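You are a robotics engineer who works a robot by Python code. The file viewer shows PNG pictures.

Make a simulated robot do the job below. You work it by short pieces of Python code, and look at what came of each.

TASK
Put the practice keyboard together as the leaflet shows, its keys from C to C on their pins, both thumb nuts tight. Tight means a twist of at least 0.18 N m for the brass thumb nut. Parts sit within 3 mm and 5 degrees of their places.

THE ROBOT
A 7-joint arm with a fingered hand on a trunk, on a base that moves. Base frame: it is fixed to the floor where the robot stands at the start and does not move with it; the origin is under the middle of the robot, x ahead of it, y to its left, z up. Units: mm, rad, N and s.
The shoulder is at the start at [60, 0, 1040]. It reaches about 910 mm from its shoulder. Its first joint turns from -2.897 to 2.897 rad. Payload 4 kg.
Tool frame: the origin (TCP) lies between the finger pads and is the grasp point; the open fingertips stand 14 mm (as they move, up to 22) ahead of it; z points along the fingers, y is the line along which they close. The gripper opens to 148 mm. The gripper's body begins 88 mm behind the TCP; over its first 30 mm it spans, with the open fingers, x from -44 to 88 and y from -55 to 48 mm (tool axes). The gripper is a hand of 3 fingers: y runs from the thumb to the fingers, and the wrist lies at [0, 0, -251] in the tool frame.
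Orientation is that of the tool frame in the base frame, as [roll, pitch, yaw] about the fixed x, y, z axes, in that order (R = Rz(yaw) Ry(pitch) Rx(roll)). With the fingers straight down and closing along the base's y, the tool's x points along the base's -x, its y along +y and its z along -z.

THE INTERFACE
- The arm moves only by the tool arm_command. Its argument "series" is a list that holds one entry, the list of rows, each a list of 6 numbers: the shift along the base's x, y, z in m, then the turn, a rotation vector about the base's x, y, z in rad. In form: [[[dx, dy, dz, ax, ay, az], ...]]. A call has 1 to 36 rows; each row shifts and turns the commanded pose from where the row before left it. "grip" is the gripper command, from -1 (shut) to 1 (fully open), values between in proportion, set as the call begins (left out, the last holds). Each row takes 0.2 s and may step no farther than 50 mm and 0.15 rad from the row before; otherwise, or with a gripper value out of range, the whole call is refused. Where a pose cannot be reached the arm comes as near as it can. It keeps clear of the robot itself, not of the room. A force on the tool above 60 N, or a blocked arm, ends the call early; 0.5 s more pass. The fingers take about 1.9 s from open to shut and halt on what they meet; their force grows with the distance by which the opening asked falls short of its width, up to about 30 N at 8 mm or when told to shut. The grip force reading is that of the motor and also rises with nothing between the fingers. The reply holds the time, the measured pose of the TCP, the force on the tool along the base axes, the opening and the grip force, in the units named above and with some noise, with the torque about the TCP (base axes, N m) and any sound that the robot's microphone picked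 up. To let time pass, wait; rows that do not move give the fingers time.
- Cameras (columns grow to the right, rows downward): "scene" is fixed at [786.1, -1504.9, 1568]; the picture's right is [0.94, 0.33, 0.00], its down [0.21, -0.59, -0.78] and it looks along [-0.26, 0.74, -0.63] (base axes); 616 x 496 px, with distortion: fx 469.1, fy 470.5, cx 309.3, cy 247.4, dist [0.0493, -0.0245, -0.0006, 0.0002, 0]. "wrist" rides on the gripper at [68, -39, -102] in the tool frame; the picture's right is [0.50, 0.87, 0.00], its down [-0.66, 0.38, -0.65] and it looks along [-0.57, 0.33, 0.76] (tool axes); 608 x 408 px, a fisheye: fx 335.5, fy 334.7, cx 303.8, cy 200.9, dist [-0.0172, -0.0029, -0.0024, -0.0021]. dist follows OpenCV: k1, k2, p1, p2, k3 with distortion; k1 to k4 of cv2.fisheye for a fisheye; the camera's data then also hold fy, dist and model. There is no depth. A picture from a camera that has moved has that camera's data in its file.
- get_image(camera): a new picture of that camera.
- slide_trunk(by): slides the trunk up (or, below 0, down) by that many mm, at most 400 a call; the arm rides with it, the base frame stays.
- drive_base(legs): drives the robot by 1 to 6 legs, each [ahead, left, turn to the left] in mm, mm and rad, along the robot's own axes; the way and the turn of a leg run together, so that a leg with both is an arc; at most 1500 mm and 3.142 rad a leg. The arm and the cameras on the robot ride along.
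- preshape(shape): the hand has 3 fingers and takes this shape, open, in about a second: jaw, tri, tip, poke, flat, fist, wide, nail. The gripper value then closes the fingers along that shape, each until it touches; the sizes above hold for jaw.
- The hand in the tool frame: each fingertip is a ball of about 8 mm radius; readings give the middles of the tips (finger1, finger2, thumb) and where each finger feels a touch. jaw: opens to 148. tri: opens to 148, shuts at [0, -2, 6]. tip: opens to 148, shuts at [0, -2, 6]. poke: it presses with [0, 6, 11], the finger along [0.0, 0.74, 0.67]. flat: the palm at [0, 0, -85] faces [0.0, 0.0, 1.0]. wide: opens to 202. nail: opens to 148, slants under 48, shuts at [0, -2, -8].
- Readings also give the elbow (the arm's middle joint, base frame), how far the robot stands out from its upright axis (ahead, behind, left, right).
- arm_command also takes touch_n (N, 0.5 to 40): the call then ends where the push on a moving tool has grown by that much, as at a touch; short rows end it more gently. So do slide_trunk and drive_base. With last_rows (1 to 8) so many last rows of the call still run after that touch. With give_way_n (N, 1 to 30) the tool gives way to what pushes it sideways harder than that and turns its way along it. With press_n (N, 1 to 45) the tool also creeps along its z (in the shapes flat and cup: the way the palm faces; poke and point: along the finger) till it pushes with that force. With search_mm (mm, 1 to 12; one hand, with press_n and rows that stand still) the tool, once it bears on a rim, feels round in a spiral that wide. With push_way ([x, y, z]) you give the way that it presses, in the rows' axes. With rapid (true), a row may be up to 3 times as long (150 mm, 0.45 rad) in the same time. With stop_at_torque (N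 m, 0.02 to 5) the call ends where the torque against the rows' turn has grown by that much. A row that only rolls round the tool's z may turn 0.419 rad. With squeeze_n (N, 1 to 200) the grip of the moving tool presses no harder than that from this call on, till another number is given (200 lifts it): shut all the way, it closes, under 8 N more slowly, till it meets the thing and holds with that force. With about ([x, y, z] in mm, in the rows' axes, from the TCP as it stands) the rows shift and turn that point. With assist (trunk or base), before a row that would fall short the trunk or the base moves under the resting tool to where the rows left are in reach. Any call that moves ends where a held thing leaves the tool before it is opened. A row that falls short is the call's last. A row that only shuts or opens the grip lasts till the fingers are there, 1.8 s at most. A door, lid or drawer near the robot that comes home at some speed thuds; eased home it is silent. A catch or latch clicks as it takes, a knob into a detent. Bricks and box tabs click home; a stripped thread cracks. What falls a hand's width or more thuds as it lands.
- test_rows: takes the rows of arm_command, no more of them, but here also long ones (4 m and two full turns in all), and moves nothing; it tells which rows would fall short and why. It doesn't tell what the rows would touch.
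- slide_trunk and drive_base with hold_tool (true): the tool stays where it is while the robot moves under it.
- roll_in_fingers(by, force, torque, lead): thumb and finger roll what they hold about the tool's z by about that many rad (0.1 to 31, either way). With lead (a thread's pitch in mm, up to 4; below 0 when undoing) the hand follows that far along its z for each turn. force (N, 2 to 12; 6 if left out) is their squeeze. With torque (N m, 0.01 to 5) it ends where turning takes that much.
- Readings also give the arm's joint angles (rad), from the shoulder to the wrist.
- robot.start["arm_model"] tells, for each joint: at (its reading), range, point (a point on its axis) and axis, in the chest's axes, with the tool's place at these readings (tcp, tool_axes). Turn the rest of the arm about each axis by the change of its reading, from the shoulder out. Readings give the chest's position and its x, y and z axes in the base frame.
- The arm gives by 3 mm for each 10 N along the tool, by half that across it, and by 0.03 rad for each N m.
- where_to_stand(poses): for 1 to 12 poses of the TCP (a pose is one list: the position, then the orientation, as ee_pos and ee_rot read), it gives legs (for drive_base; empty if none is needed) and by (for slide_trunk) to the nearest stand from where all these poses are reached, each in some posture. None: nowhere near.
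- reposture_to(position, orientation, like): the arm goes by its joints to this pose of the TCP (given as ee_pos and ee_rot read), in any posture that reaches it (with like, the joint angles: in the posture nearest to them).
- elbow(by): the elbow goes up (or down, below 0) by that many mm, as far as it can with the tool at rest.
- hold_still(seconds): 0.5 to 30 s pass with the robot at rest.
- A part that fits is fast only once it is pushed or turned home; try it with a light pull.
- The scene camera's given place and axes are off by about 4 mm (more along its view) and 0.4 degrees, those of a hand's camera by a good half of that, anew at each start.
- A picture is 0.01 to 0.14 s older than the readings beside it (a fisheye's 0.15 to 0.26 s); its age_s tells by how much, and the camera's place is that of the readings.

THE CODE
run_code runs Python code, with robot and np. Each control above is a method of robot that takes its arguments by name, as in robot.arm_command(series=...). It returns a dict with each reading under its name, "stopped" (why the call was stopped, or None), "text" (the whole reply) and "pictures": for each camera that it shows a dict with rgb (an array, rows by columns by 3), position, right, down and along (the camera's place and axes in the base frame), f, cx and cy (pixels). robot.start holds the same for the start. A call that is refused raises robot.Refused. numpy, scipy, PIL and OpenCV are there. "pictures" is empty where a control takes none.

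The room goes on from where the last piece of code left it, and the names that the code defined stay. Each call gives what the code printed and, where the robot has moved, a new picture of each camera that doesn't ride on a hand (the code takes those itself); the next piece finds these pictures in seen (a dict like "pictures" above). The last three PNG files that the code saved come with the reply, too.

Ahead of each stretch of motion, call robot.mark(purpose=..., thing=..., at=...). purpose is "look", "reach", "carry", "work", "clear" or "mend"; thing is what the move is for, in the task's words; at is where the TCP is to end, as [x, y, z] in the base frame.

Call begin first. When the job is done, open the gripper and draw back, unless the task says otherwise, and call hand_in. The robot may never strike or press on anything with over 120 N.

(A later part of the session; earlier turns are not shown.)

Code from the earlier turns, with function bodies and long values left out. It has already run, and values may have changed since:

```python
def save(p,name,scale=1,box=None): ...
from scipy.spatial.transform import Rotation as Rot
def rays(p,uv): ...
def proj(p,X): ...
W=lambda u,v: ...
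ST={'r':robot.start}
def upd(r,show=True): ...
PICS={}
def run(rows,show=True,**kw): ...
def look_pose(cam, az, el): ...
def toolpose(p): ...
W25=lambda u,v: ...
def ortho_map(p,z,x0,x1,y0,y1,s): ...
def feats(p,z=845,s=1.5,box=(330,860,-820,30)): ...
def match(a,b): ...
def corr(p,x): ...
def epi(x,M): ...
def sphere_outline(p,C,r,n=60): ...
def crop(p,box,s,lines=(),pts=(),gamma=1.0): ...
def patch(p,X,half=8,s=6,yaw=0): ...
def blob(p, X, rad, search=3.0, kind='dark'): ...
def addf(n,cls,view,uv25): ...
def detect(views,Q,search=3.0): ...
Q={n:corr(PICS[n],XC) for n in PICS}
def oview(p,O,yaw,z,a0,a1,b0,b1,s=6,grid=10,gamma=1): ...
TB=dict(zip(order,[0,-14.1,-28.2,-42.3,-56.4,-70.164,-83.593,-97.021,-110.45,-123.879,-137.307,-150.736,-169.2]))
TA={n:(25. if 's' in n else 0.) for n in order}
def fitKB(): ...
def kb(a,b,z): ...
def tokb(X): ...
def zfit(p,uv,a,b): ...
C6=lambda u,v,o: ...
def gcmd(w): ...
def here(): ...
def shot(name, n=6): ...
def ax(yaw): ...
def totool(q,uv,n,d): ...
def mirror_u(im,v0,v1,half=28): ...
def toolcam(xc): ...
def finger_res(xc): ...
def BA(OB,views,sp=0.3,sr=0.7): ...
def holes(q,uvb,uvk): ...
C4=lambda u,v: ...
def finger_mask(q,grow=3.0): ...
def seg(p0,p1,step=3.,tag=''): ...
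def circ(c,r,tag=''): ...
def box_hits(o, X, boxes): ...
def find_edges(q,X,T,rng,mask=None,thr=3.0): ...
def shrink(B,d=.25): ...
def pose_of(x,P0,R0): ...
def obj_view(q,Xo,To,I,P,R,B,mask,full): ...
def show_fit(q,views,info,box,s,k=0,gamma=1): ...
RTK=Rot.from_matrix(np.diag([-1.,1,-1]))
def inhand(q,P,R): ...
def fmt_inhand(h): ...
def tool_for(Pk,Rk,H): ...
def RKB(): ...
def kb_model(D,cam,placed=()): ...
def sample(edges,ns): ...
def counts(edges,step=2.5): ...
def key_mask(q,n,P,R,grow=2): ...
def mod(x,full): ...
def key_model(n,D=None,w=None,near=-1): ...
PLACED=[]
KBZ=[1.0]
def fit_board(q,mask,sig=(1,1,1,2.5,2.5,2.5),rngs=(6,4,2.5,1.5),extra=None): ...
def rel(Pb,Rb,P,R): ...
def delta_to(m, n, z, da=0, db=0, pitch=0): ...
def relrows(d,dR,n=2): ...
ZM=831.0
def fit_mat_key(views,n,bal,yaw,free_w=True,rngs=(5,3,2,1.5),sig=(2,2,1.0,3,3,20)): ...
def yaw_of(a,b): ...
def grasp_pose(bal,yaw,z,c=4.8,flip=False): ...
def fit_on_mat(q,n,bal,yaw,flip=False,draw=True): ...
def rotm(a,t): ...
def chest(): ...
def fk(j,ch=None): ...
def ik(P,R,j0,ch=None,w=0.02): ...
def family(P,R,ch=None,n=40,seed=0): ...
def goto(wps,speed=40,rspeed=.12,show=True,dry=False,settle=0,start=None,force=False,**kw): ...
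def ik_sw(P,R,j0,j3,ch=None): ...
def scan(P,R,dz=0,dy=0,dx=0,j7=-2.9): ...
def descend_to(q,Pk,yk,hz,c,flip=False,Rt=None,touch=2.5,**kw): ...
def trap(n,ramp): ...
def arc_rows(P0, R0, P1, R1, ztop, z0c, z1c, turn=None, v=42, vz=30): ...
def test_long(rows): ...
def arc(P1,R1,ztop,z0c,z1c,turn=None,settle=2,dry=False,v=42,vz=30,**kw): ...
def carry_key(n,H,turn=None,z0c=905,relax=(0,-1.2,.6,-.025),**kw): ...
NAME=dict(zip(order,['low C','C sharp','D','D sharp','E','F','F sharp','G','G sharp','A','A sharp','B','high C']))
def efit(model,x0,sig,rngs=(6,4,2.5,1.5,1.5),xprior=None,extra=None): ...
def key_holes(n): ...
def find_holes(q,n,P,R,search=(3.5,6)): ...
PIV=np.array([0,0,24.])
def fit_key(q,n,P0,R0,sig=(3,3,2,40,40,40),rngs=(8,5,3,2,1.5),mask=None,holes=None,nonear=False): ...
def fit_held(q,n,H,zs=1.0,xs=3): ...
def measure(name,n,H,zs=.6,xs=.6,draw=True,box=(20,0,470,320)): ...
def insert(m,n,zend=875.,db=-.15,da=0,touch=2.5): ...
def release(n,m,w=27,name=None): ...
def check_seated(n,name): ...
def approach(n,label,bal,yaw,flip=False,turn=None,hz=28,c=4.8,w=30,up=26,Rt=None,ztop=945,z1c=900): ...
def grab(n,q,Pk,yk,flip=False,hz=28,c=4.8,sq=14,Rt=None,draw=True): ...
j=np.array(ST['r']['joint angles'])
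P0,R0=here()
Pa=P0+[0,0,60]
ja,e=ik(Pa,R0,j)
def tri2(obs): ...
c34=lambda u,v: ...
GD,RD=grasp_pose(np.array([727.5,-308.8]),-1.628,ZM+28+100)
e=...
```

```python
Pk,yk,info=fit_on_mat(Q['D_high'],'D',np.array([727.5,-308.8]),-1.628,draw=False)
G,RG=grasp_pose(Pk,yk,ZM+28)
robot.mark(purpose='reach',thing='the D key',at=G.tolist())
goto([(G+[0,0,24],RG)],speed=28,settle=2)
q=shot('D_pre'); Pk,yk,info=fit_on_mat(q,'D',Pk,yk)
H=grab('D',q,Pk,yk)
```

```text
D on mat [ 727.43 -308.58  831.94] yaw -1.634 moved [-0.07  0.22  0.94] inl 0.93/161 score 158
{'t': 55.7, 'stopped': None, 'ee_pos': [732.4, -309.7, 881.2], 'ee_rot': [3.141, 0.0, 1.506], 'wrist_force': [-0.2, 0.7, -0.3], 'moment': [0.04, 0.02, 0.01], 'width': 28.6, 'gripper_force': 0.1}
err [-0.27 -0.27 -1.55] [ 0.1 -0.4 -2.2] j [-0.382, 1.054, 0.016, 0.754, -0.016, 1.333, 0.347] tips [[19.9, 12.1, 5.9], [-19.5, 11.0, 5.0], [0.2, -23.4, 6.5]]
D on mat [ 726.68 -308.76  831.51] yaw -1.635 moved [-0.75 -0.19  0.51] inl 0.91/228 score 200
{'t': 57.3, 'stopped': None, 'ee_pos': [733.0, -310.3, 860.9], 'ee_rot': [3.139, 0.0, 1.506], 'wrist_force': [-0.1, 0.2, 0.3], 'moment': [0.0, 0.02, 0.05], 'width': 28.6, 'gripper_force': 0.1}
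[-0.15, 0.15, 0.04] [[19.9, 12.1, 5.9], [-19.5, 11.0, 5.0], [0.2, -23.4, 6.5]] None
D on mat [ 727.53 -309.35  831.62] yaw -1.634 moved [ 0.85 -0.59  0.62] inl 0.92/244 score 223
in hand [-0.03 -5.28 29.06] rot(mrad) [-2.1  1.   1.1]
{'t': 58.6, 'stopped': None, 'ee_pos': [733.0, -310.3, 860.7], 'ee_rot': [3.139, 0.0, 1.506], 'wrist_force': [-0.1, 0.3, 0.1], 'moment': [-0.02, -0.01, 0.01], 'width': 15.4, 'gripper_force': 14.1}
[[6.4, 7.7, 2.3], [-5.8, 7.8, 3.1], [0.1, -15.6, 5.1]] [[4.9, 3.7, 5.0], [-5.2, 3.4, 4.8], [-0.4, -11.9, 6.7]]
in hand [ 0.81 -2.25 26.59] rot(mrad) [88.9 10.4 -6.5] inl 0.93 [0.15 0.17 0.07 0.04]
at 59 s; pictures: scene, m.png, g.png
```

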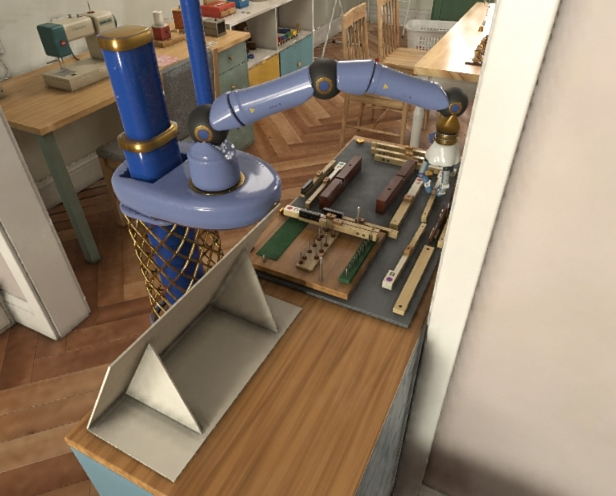

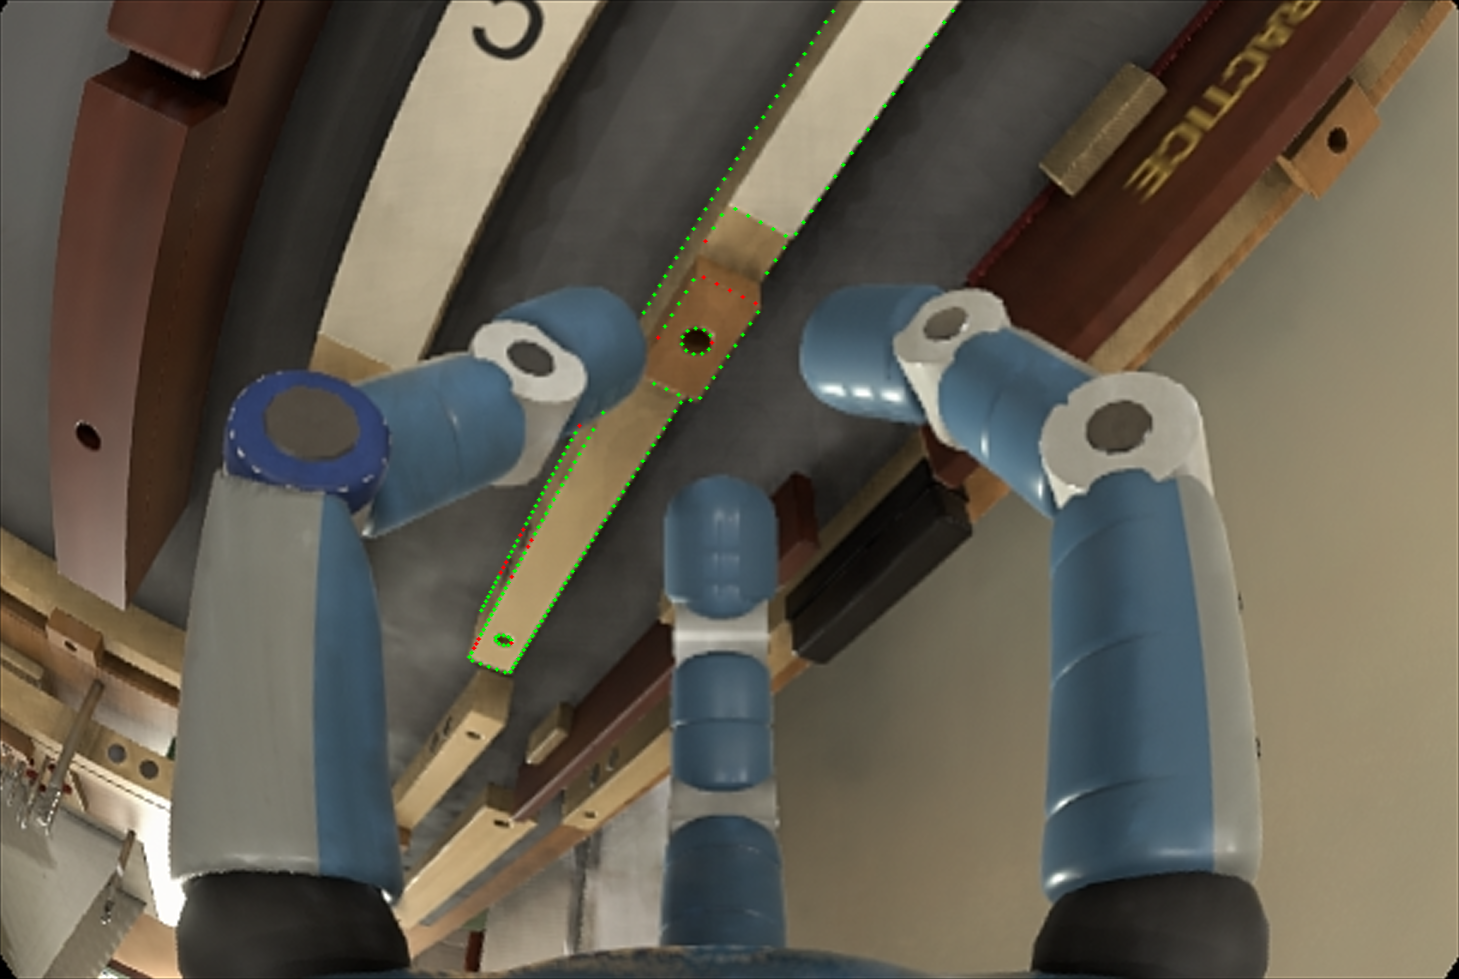

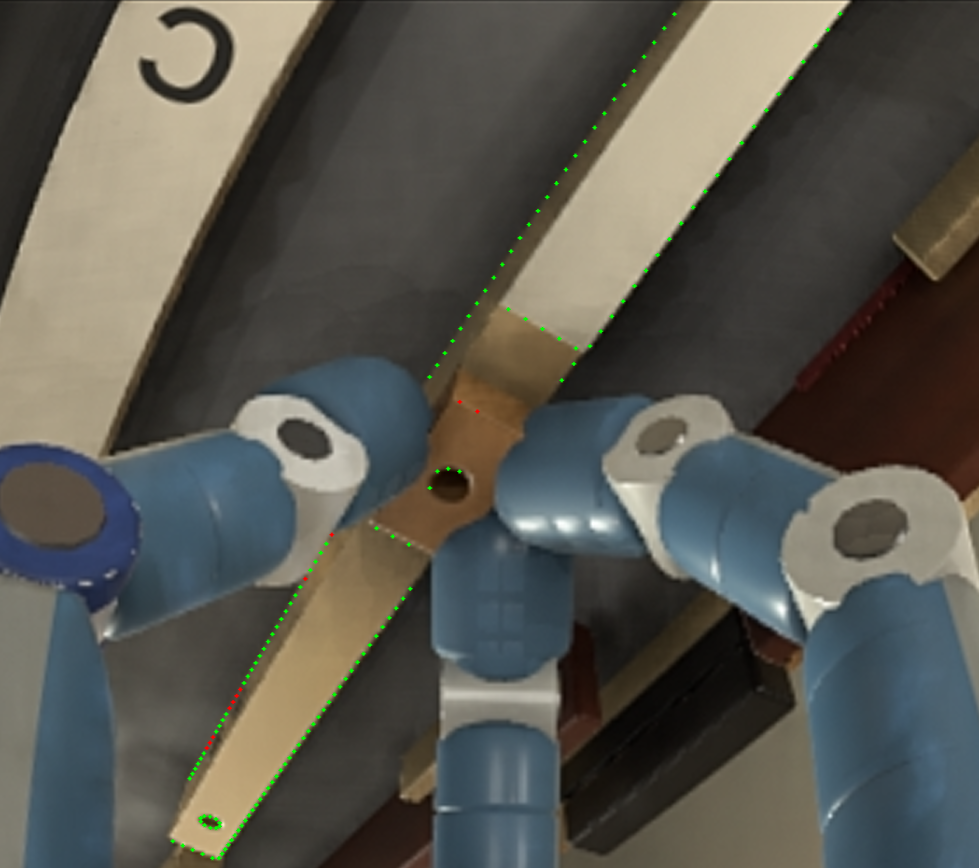

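```python
def hover_align(n,H,zs=.6,xs=.6):
    m=measure(n+'_hov',n,H,zs,xs,draw=False)
    if m['ik']['inl']<.7 or m['ib']['inl']<.7 or len(m['ik']['holes'])<4 or np.abs(m['e1'][:2]).max()>6: measure(n+'_hov',n,H,zs,xs); raise RuntimeError('doubtful fit')
    d,dR=delta_to(m,n,895.8,db=-.15); run(relrows(d,dR,2)+[[0]*6]*2,show=False)
    return measure(n+'_hov2',n,m['H'],.3,.3)
def carry_key(n,H,turn=None,z0c=905,flip=False,droop=.025,**kw):
    Rh=H[1]*Rot.from_rotvec([0,droop,0]); g=H[0]+H[1].apply(PIV)+[0,-.5,.4]; Hh=(g-Rh.apply(PIV),Rh)
    Pt,Rt=tool_for(kb(TA[n],TB[n],900+KBZ[0]),RKB(),Hh)
    robot.mark(purpose='carry',thing='the %s key'%NAME[n],at=(Pt-[0,0,24]).tolist())
    arc(Pt,Rt,962,z0c+28,948,turn,**kw); return Hh
Hh=carry_key('D',H)
m=hover_align('D',Hh)
```

```text
{'t': 63.0, 'stopped': None, 'ee_pos': [496.2, -588.2, 925.9], 'ee_rot': [-3.047, 0.029, 3.027], 'wrist_force': [0.2, 1.6, -1.1], 'moment': [-0.03, 0.04, 0.0], 'width': 14.5, 'gripper_force': 14.5}
rows 21 err [-1.85  0.33 -1.77] [-5.2  7.  -0. ] j [0.255, 0.225, 0.166, 2.056, -0.175, 0.834, -1.548] tips [[6.4, 7.7, 2.3], [-5.8, 7.8, 3.1], [0.1, -15.6, 5.1]] [[3.3, 3.9, 3.8], [-2.9, 4.4, 3.7], [-0.3, -11.0, 6.2]]
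in hand [ 1.62 -2.18 26.84] rot(mrad) [85.5 42.9 -1.1] key inl 0.90/153 holes [-0.   -0.04  0.16  0.1 ] board inl 0.87/619 [-0.75  1.08  0.12 -1.6  -0.76 -0.83]
 bal hole [ -1.54  -0.22 898.2 ] back hole [ -1.56   0.31 896.46] rot [-7.99 15.06  4.66]
in hand [ 1.68 -2.2  26.8 ] rot(mrad) [87.1 44.6 -1.6] key inl 0.87/149 holes [-0.06 -0.06  0.23  0.1 ] board inl 0.88/606 [ 1.    0.49 -0.09 -1.01  0.6   0.2 ]
 bal hole [  0.55  -0.05 896.15] back hole [  0.55   0.4  896.8 ] rot [ 4.31 -5.59  3.9 ]
at 64 s; pictures: scene, m.png
```

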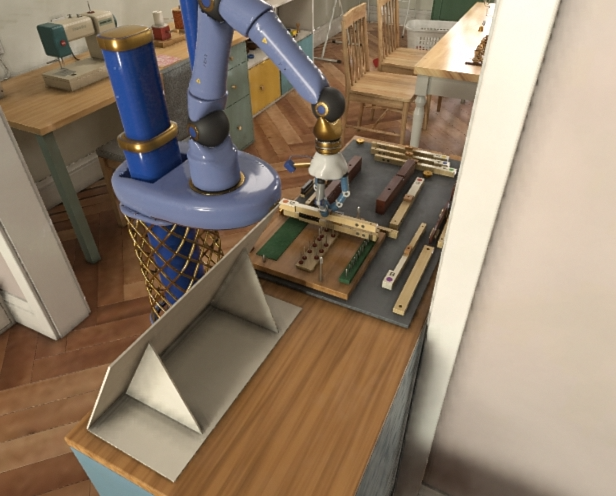

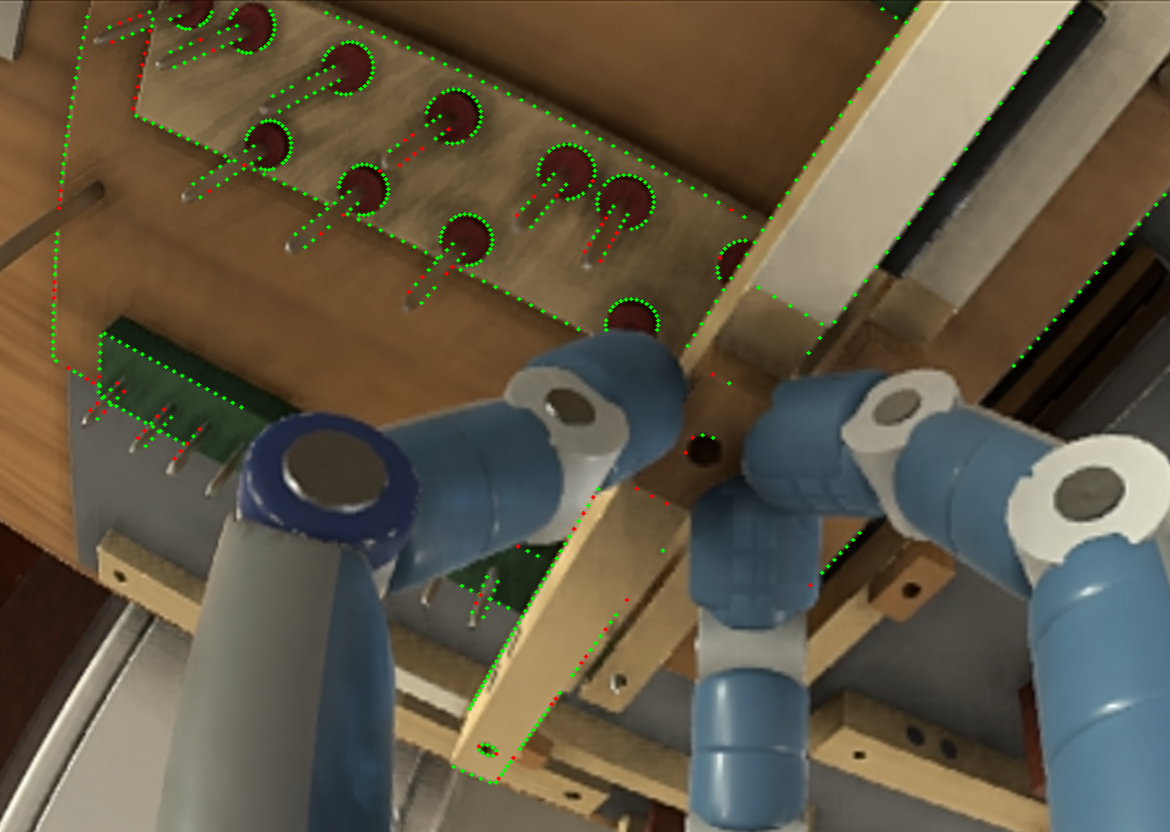

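```python
def place(n,m,zend=877.,w=25,**kw):
    r=insert(m,n,zend,**kw); m2=measure(n+'_in',n,m['H'],.3,.3,draw=False)
    if r['stopped'] or abs(m2['e2'][2]-zend)>2.5 or abs(m2['e1'][2]-zend)>2.5: measure(n+'_in',n,m['H'],.3,.3); raise RuntimeError('not on its pins')
    release(n,m2,w); PLACED.append(n)
place('D',m)
```

```text
{'t': 65.6, 'stopped': "stopped in row 6: the force on the tool changed by as much as was asked; the commanded pose now lies on the row's line, as far along as the tool got", 'ee_pos': [497.9, -588.7, 914.4], 'ee_rot': [-3.051, 0.043, 3.019], 'wrist_force': [-0.6, -0.6, -0.3], 'moment': [0.01, -0.01, 0.0], 'width': 15.0, 'gripper_force': 14.0}
STOPPED stopped in row 6: the force on the tool changed by as much as was asked; the commanded pose now lies on the row's line, as far along as the tool got
mean None [None, None, [0.1, -10.6, 6.2]]
in hand [ 1.22 -2.27 26.73] rot(mrad) [83.  27.3  0.5] key inl 0.90/155 holes [0.12 0.04 0.05 0.04] board inl 0.87/617 [-0.77  0.47  0.29 -1.79  0.01 -0.21]
 bal hole [  0.27   0.83 887.37] back hole [  0.25   0.56 889.15] rot [ -4.14 -15.5   -2.42]
in hand [ 1.22 -2.27 26.73] rot(mrad) [83.  27.3  0.5] key inl 0.90/155 holes [0.12 0.04 0.05 0.04] board inl 0.87/617 [-0.77  0.47  0.29 -1.79  0.01 -0.21]
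 bal hole [  0.27   0.83 887.37] back hole [  0.25   0.56 889.15] rot [ -4.14 -15.5   -2.42]
Traceback (most recent call last):
  File "code60", line 6, in <module>
    place('D',m)
    ~~~~~^^^^^^^
  File "code60", line 4, in place
    if r['stopped'] or abs(m2['e2'][2]-zend)>2.5 or abs(m2['e1'][2]-zend)>2.5: measure(n+'_in',n,m['H'],.3,.3); raise RuntimeError('not on its pins')
                                                                                                                ^^^^^^^^^^^^^^^^^^^^^^^^^^^^^^^^^^^^^
RuntimeError: not on its pins
at 66 s; pictures: scene, m.png
```

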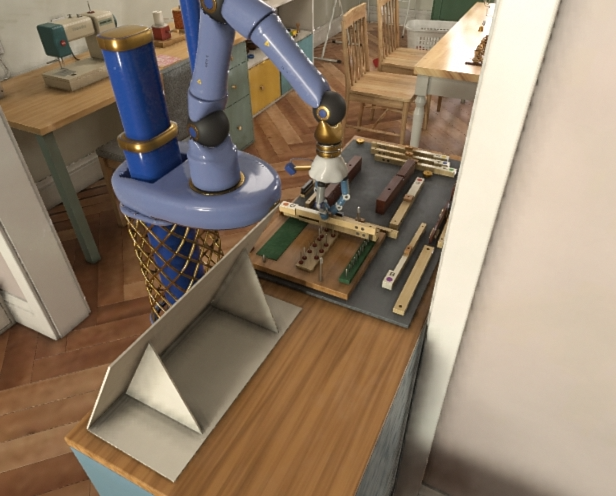

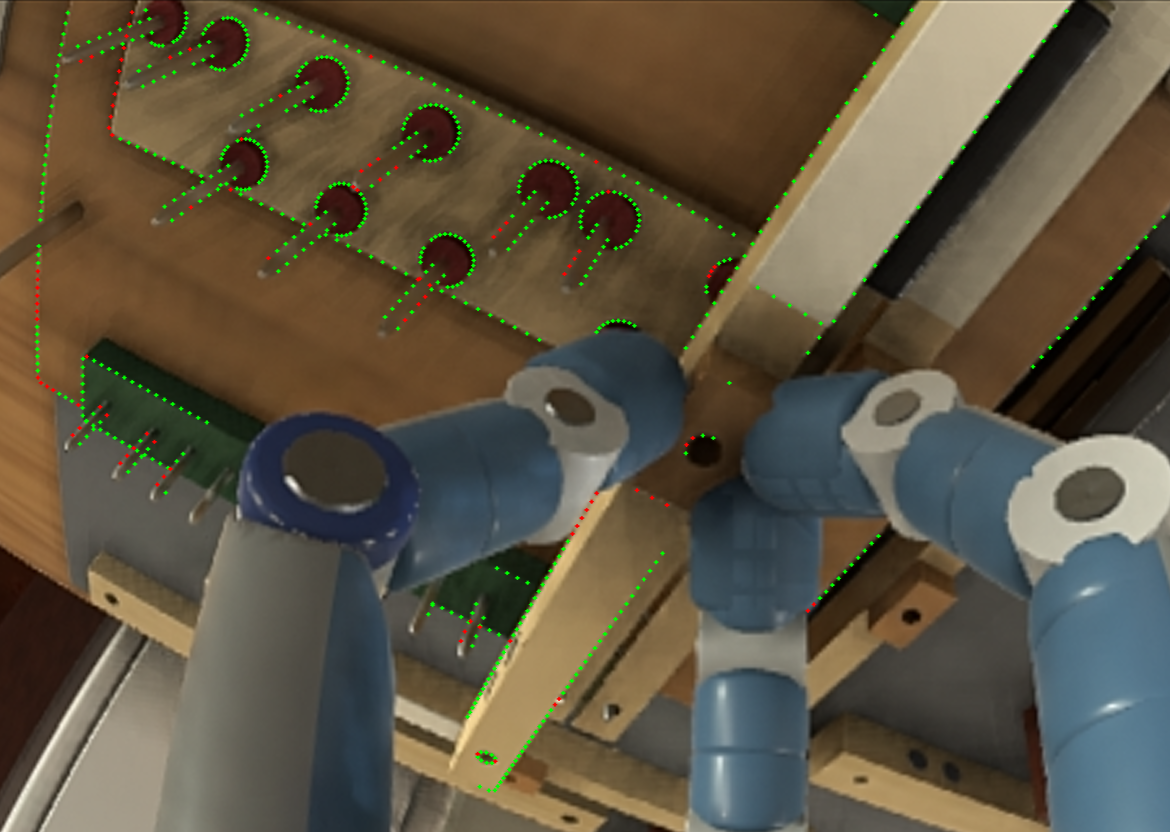

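```python
def resume(n,m,zend=877.,db=-.45,touch=2.5,lift=0.3):
    z1=m['p'][2]+lift; d,dR=delta_to(m,n,z1,0,db); k=max(1,int(np.ceil((z1-zend)/3.5)))
    r=run(relrows(d,dR,1)+[[0]*6]+[[0,0,-(z1-zend)/k/1000,0,0,0]]*k+[[0]*6]*2,touch_n=touch); print('mean',r.get('mean force'),r.get('touch')); return r
m2=measure('D_in','D',m['H'],.3,.3,draw=False)
robot.mark(purpose='carry',thing='the D key',at=(here()[0]-[0,0,10]).tolist())
r=resume('D',m2); m3=measure('D_in2','D',m2['H'],.3,.3)
if not r['stopped'] and abs(m3['e2'][2]-877)<2.5: release('D',m3,25); PLACED.append('D')
```

```text
in hand [ 1.22 -2.27 26.73] rot(mrad) [83.  27.3  0.5] key inl 0.90/155 holes [0.12 0.04 0.05 0.04] board inl 0.87/617 [-0.77  0.47  0.29 -1.79  0.01 -0.21]
 bal hole [  0.27   0.83 887.37] back hole [  0.25   0.56 889.15] rot [ -4.14 -15.5   -2.42]
{'t': 67.4, 'stopped': None, 'ee_pos': [498.0, -590.1, 905.6], 'ee_rot': [-3.057, 0.027, 3.019], 'wrist_force': [0.4, 0.0, -0.6], 'moment': [0.01, -0.02, 0.0], 'width': 15.0, 'gripper_force': 14.2}
mean [0.05, 0.63, -0.47] [None, None, [0.1, -11.0, 6.3]]
in hand [ 1.38 -2.13 26.76] rot(mrad) [85.6 34.4  1.4] key inl 0.91/159 holes [ 0.14  0.05 -0.12 -0.04] board inl 0.85/613 [ 0.06 -0.04  0.84 -1.71  0.98 -0.33]
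 bal hole [  0.27  -0.36 877.05] back hole [  0.27  -0.52 876.52] rot [ 2.6   4.57 -1.39]
{'t': 68.5, 'stopped': None, 'ee_pos': [498.0, -590.1, 905.9], 'ee_rot': [-3.057, 0.027, 3.019], 'wrist_force': [-0.4, 0.1, -0.4], 'moment': [0.01, 0.03, 0.02], 'width': 24.5, 'gripper_force': 0.1}
[[17.4, 10.4, 5.5], [-17.2, 10.3, 6.5], [-0.2, -20.4, 6.1]] None []
seated D [-0.68 -0.48 -0.02] [-5.9  -1.55  0.13] inl 0.97/180
at 69 s; pictures: scene, m.png, r.png
```

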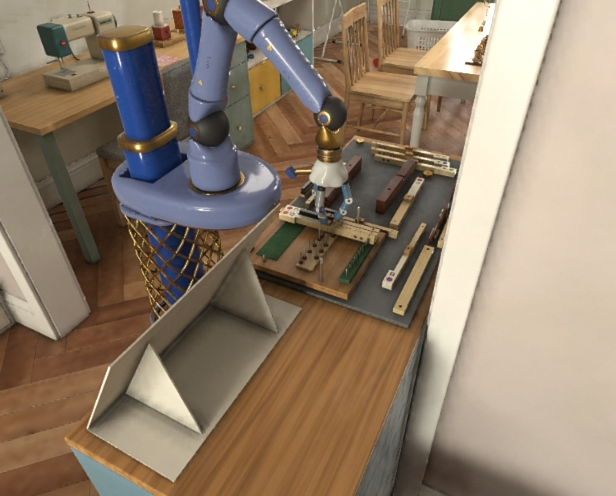

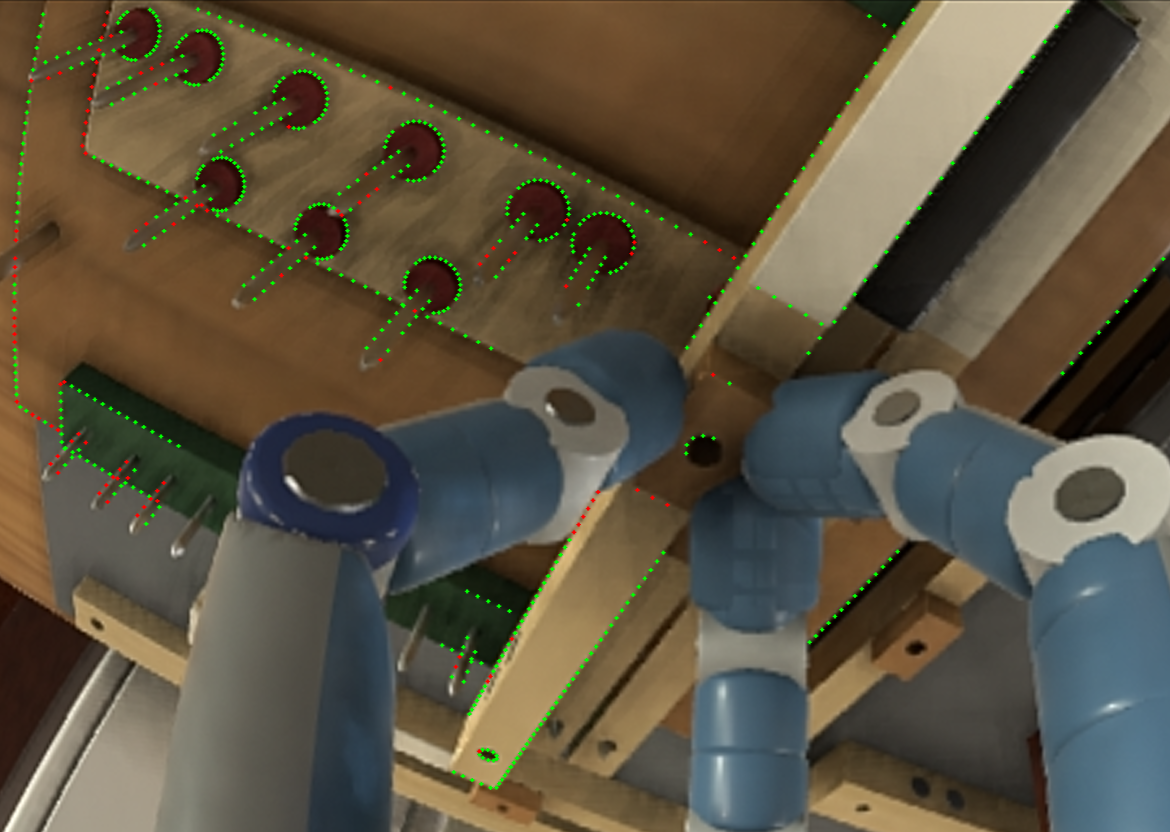

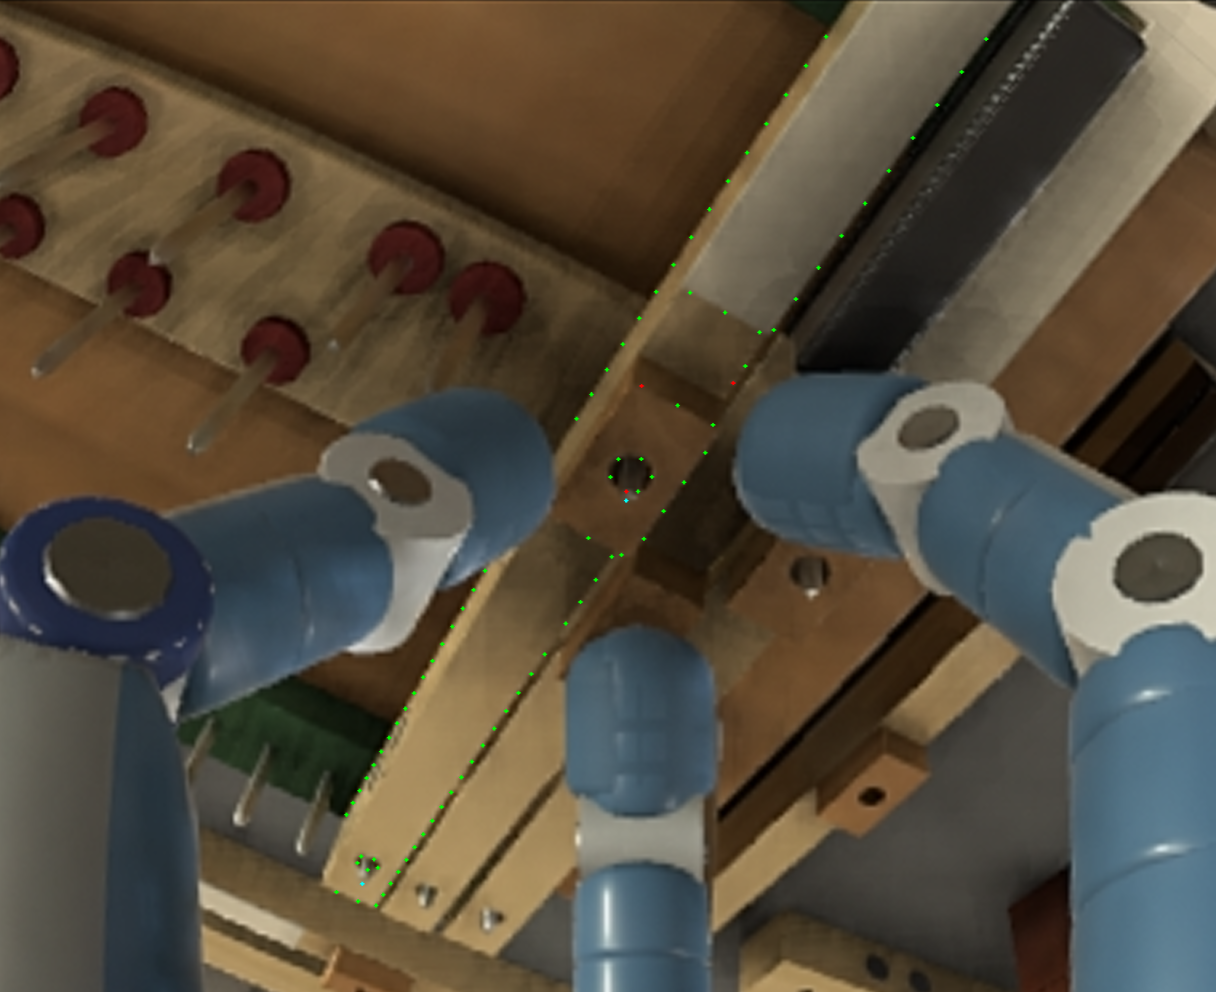

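```python
q,Pk,yk=approach('Ds','a black key for D sharp',np.array([564.4,-515.3]),-0.120,flip=True,turn=-3.14,hz=30,c=3.0,w=28,up=26,ztop=950,z1c=945)
print(tokb(Pk))
```

```text
{'t': 75.4, 'stopped': None, 'ee_pos': [564.0, -515.8, 884.1], 'ee_rot': [3.141, 0.001, -0.112], 'wrist_force': [-0.7, 0.4, -0.7], 'moment': [-0.01, -0.01, 0.01], 'width': 27.0, 'gripper_force': 0.0}
rows 34 err [ 0.07  1.4  -2.01] [-1.   0.8  8.6] j [-0.223, 0.457, -0.236, 1.859, 0.136, 0.841, 1.491] tips [[18.6, 10.3, 6.1], [-19.6, 11.1, 6.2], [-0.4, -21.5, 6.5]] None
Ds on mat [ 564.2  -514.91  831.57] yaw -0.123 moved [-0.2   0.39  0.57] inl 0.85/153 score 126
[ 57.28  58.09 831.57]
at 75 s; pictures: scene, m.png
```

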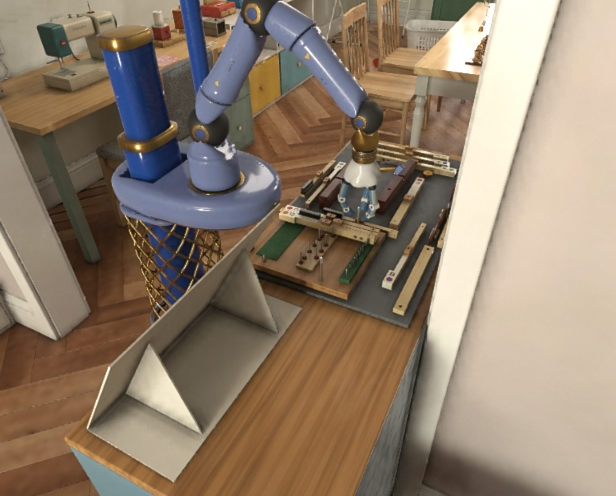

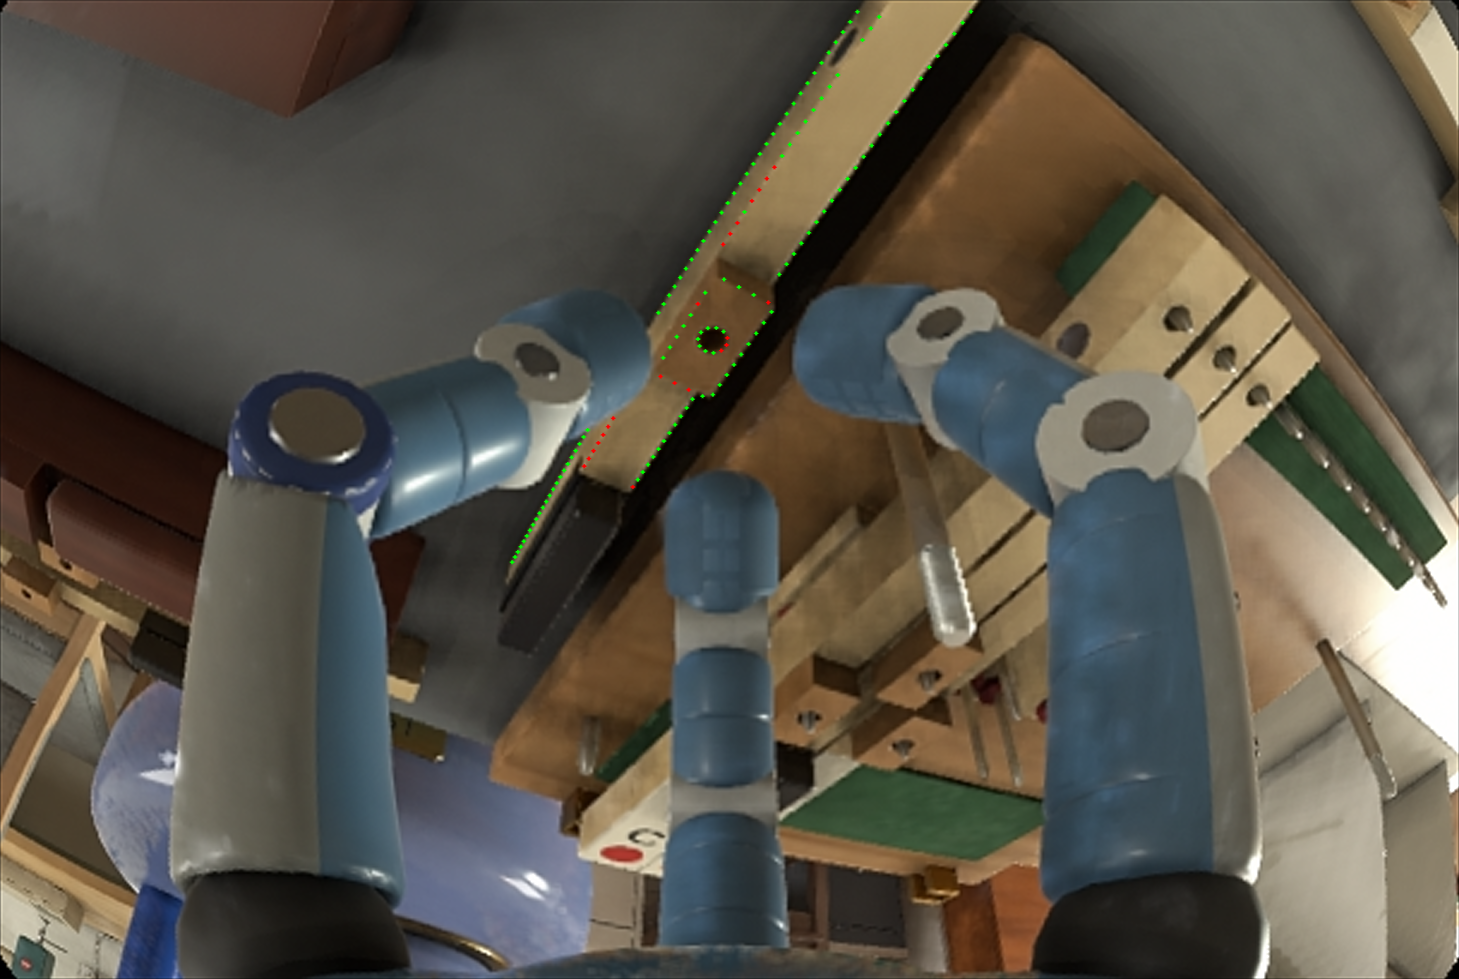

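```python
r=descend_to(q,Pk,yk,30.0,2.6,True)
q=shot('Ds_low'); Pk2,yk2,info=fit_on_mat(q,'Ds',Pk,yk,draw=False); R2=Rot.from_euler('z',yk2); H0=inhand(q,Pk2,R2); print(H0[0])
def wire(lo,hi):
    L=[]
    for y in (lo[1],hi[1]):
        for z in (lo[2],hi[2]): L.append(np.linspace((lo[0],y,z),(hi[0],y,z),12))
    for x in (lo[0],hi[0]):
        for z in (lo[2],hi[2]): L.append(np.linspace((x,lo[1],z),(x,hi[1],z),4))
        for y in (lo[1],hi[1]): L.append(np.linspace((x,y,lo[2]),(x,y,hi[2]),4))
    return L
ls=[(proj(q,Pk2+R2.apply(l)),(0,255,0)) for l in wire((-108,-5,18),(-50,5,30))]
save(np.hstack([crop(q,(190,190,300,310),7,gamma=.6),crop(q,(190,190,300,310),7,ls,gamma=.6)]),'t.png')
```

```text
{'t': 77.0, 'stopped': None, 'ee_pos': [563.7, -518.3, 863.0], 'ee_rot': [-3.14, -0.009, -0.128], 'wrist_force': [-0.6, -0.7, -0.4], 'moment': [0.04, -0.01, -0.03], 'width': 27.0, 'gripper_force': 0.1}
[0.25, -0.24, -0.32] [[18.6, 10.3, 6.1], [-19.6, 11.1, 6.2], [-0.4, -21.5, 6.5]] None
Ds on mat [ 564.46 -516.43  831.78] yaw -0.125 moved [ 0.26 -1.52  0.78] inl 0.85/164 score 133
[-0.44 -2.19 31.25]
at 77 s; pictures: scene, t.png
```

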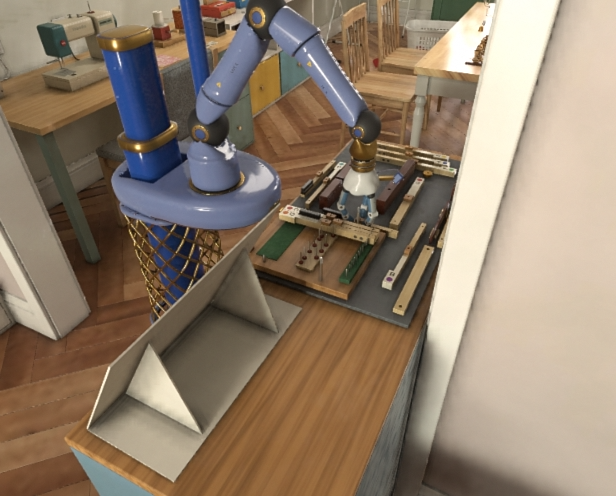

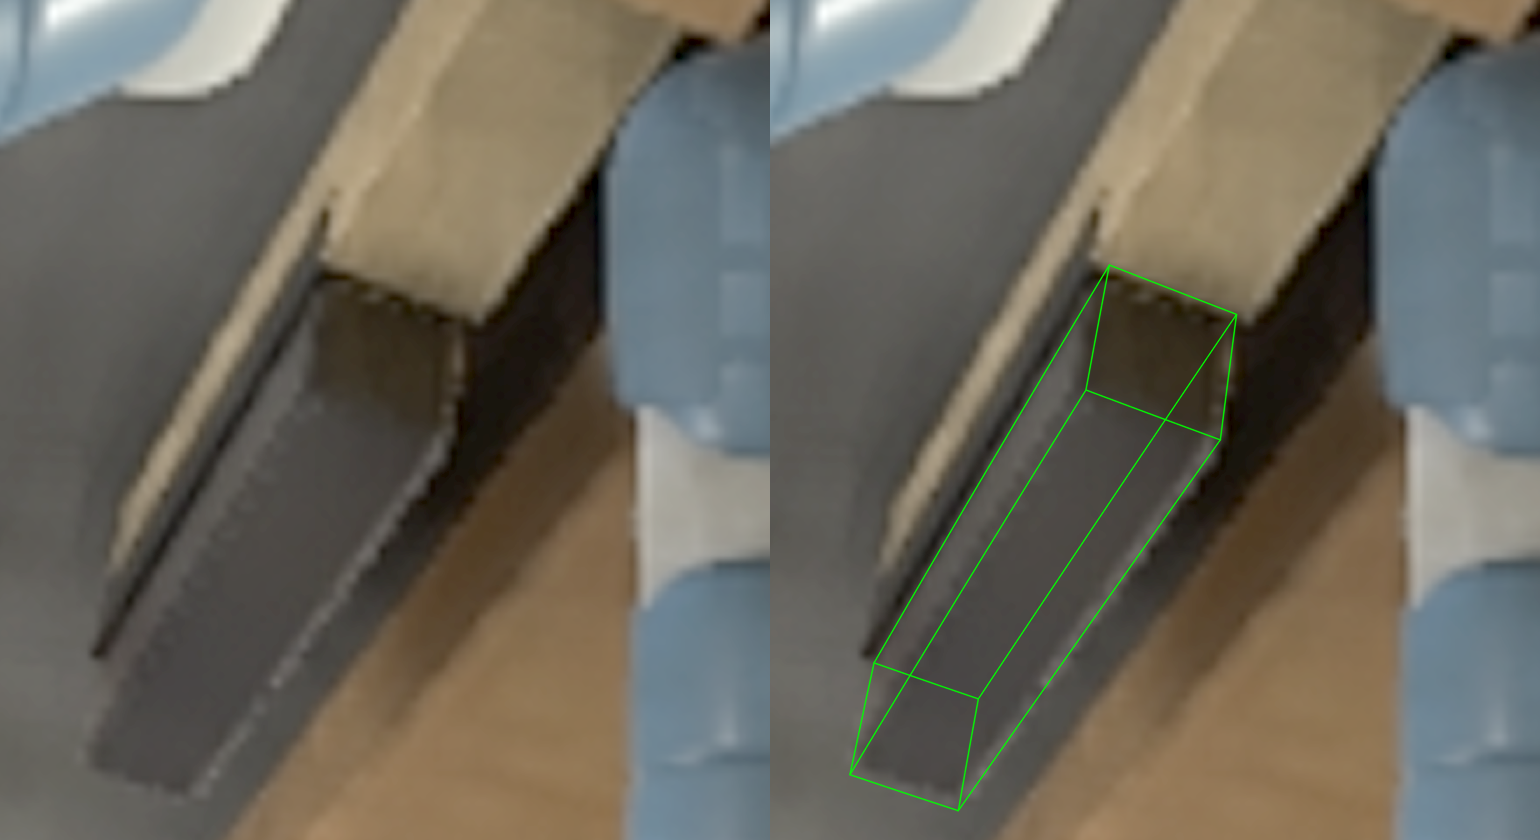

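```python
_km=key_model
CAP=dict(ar=-50.,af=-107.,z=29.5,wf=5.,zp=10.)
def cap_edges(C,near):
    return [seg((C['ar'],-4.5,18),(C['ar'],4.5,18),tag='cap'),seg((C['af'],-3.8,C['z']),(C['af'],3.8,C['z']),tag='cap'),seg((-104,-near*C['wf'],C['z']),(-53,-near*C['wf'],C['z']),tag='capside')]
mk=finger_mask(q,.5); ns=[6,6,16]
def mod(x,full):
    C=dict(CAP,ar=x[0],af=x[1],wf=x[2]); Xo,To,I=sample(cap_edges(C,1),ns); return [obj_view(q,Xo,To,I,Pk2,R2,[],mk,full)]
x,info=efit(mod,[-50,-107,5],[2,3,1],rngs=(3,2,1.5)); print(x,info['inl'],info['n']); CAP.update(ar=x[0],af=x[1],wf=min(x[2],5.1))
def key_model(n,D=None,w=None,near=-1):
    E,B=_km(n,D,w,near)
    if 's' in n:
        E=E+cap_edges(CAP,near); B=B[:2]+[((-107,-4.7,18),(-50.4,4.7,29.3))]
    return E,B
r=run([[0,0,-.0012,0,0,0],[0]*6],touch_n=2.5); print(r.get('touch'))
r=upd(robot.arm_command(series=[[[0,0.0003,-.0006,0,0,0],[0]*6]],grip=-1,squeeze_n=10)); r=upd(robot.hold_still(seconds=.5)); print(r['fingertips'],r.get('touch'))
q=shot('Ds_grip'); t=q['tips']; Rh=H0[1]*Rot.from_rotvec([-.09,0,0]); g=np.array([-.4,(t[0,1]+t[1,1])/4+t[2,1]/2,4.4])
P,R,info=fit_held(q,'Ds',(g-Rh.apply(PIV),Rh),1.,1.); H=inhand(q,P,R); print(H[0],(H0[1].inv()*H[1]).as_rotvec()*1000,'inl %.2f'%info['inl'],info['holes'],info['tags'])
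save(show_fit(q,info['views'],info,(130,0,480,320),3.5),'g.png')
```

```text
[ -50.26 -107.      5.62] 1.0 28
{'t': 77.6, 'stopped': None, 'ee_pos': [564.1, -517.5, 861.0], 'ee_rot': [-3.14, -0.009, -0.128], 'wrist_force': [-0.3, 0.1, 0.0], 'moment': [0.0, 0.06, 0.0], 'width': 27.0, 'gripper_force': 0.1}
[None, [-22.2, 17.5, 12.3], None]
{'t': 79.1, 'stopped': None, 'ee_pos': [562.6, -516.2, 861.4], 'ee_rot': [-3.14, -0.009, -0.128], 'wrist_force': [0.6, 0.0, 0.4], 'moment': [-0.02, -0.02, 0.02], 'width': 14.6, 'gripper_force': 9.8}
{'t': 79.6, 'stopped': None, 'ee_pos': [562.6, -516.1, 861.4], 'ee_rot': [-3.14, -0.009, -0.128], 'wrist_force': [0.3, -0.1, 0.8], 'moment': [-0.01, -0.05, 0.01], 'width': 15.3, 'gripper_force': 10.6}
[[8.5, 6.6, 3.2], [-10.7, 7.8, 5.0], [1.1, -16.3, 6.4]] [[8.0, 1.0, 4.3], [-9.1, 2.5, 7.7], [-0.5, -10.5, 6.1]]
[ 1.46 -3.04 29.79] [-27.41  14.15  21.17] inl 0.49 [-0.01 -0.01] {'h1': (7, 9), 'tail': (5, 9), 'bot': (16, 42), 'btnend': (2, 4), 'mid': (0, 1), 'cap': (4, 4)}
at 80 s; pictures: scene, g.png
```

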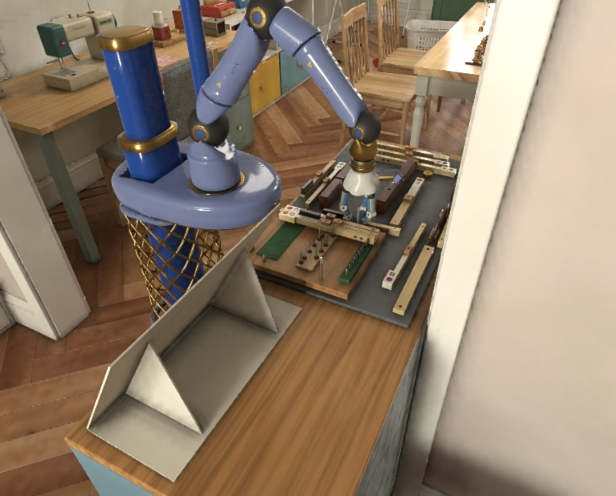

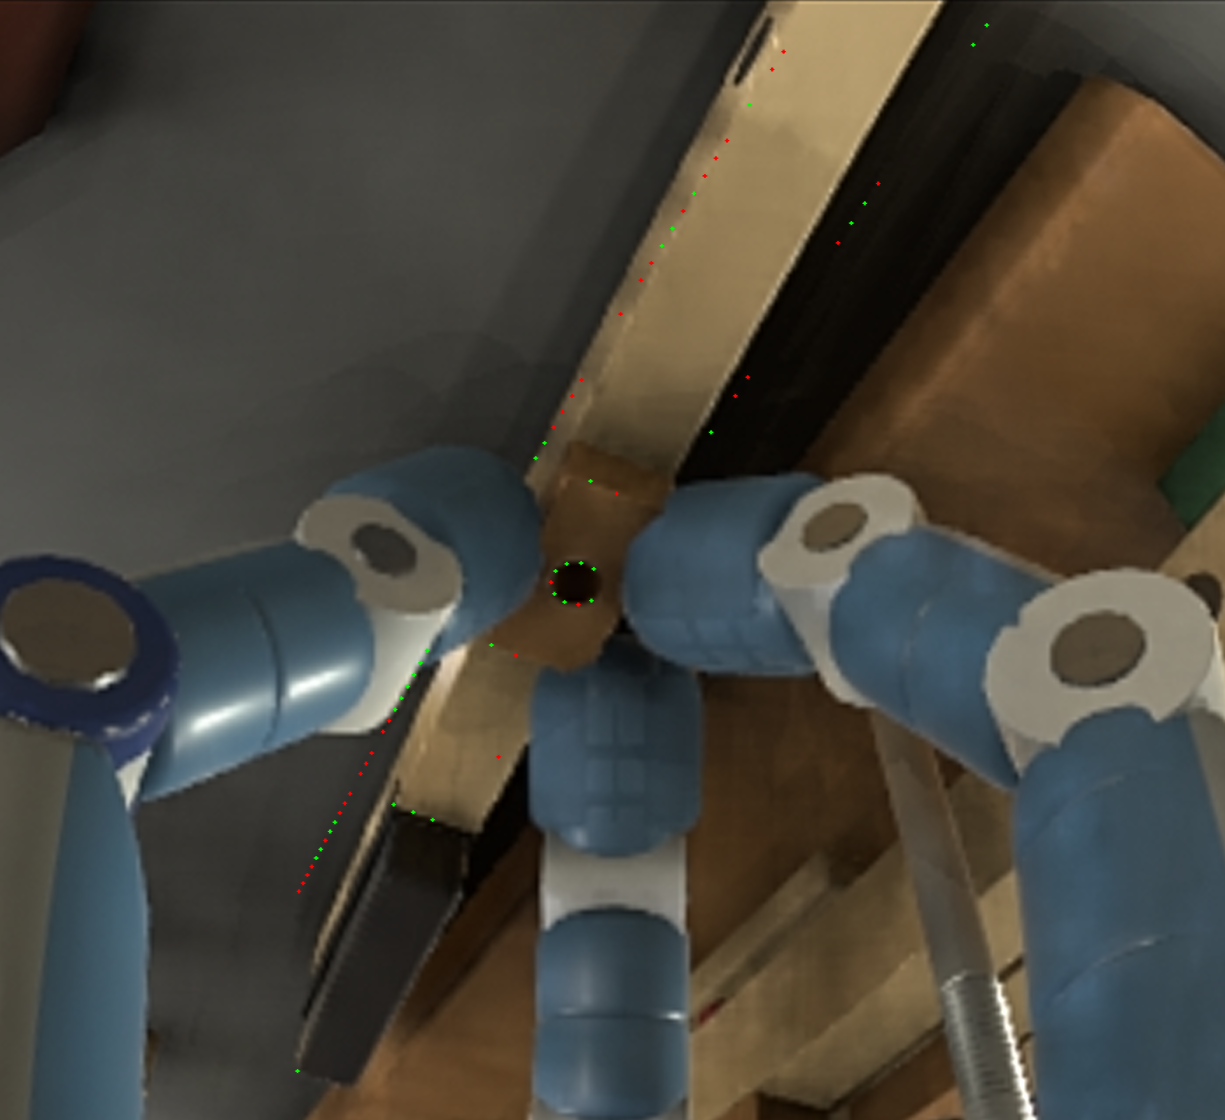

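```python
def fit_held(q,n,H,zs=1.0,xs=3,wide=False):
    P0=q['P']+q['R'].apply(H[0]); R0=q['R']*H[1]; holes=find_holes(q,n,P0,R0,(3.5,9)); best=None; mask=finger_mask(q,0.5)
    st=[(r,0,0) for r in (0,-.04,.04,-.08,.08)]
    if wide or len(holes)<2: st+=[(r,p,y) for r in (-.04,.04) for p in (-.03,.03) for y in ((-.15,-.12,-.09,-.06,-.03,0,.03,.06,.09,.12,.15) if wide else (-.03,0,.03))]
    for rv in st:
        Rr=R0*Rot.from_rotvec(rv); Pr=P0+R0.apply(PIV)-Rr.apply(PIV)
        hs=holes if not wide else find_holes(q,n,Pr,Rr,(3.5,6))
        P,R,info=fit_key(q,n,Pr,Rr,sig=(xs,3,zs,25,50,40),rngs=(5,3,2,1.5),mask=mask,holes=hs,nonear=True)
        if best is None or info['score']>best[2]['score']: best=(P,R,info)
    return best
RTKF=Rot.from_matrix(np.diag([1.,-1,-1]))
def fmt_inhand(h):
    ref=RTK if h[1].apply([1,0,0])[0]<0 else RTKF
    return 'in hand %s rot(mrad) %s'%(np.round(h[0],2),np.round((ref.inv()*h[1]).as_rotvec()*1000,1))
P,R,info=fit_held(q,'Ds',(g-Rh.apply(PIV),Rh),1.,2.,wide=True); H=inhand(q,P,R); print(fmt_inhand(H),P-Pk2,'inl %.2f'%info['inl'],info['holes'],info['tags'])
save(show_fit(q,info['views'],info,(130,0,480,320),3.5),'g.png')
```

```text
in hand [ 2.85 -3.54 28.06] rot(mrad) [-30.7  11.4  95.8] [2.11 3.04 1.77] inl 0.83 [0.04 0.01] {'h1': (6, 9), 'capside': (6, 20), 'tail': (22, 22), 'bot': (54, 54), 'btnend': (2, 4), 'mid': (4, 5), 'cap': (6, 6)}
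at 80 s; pictures: g.png
```

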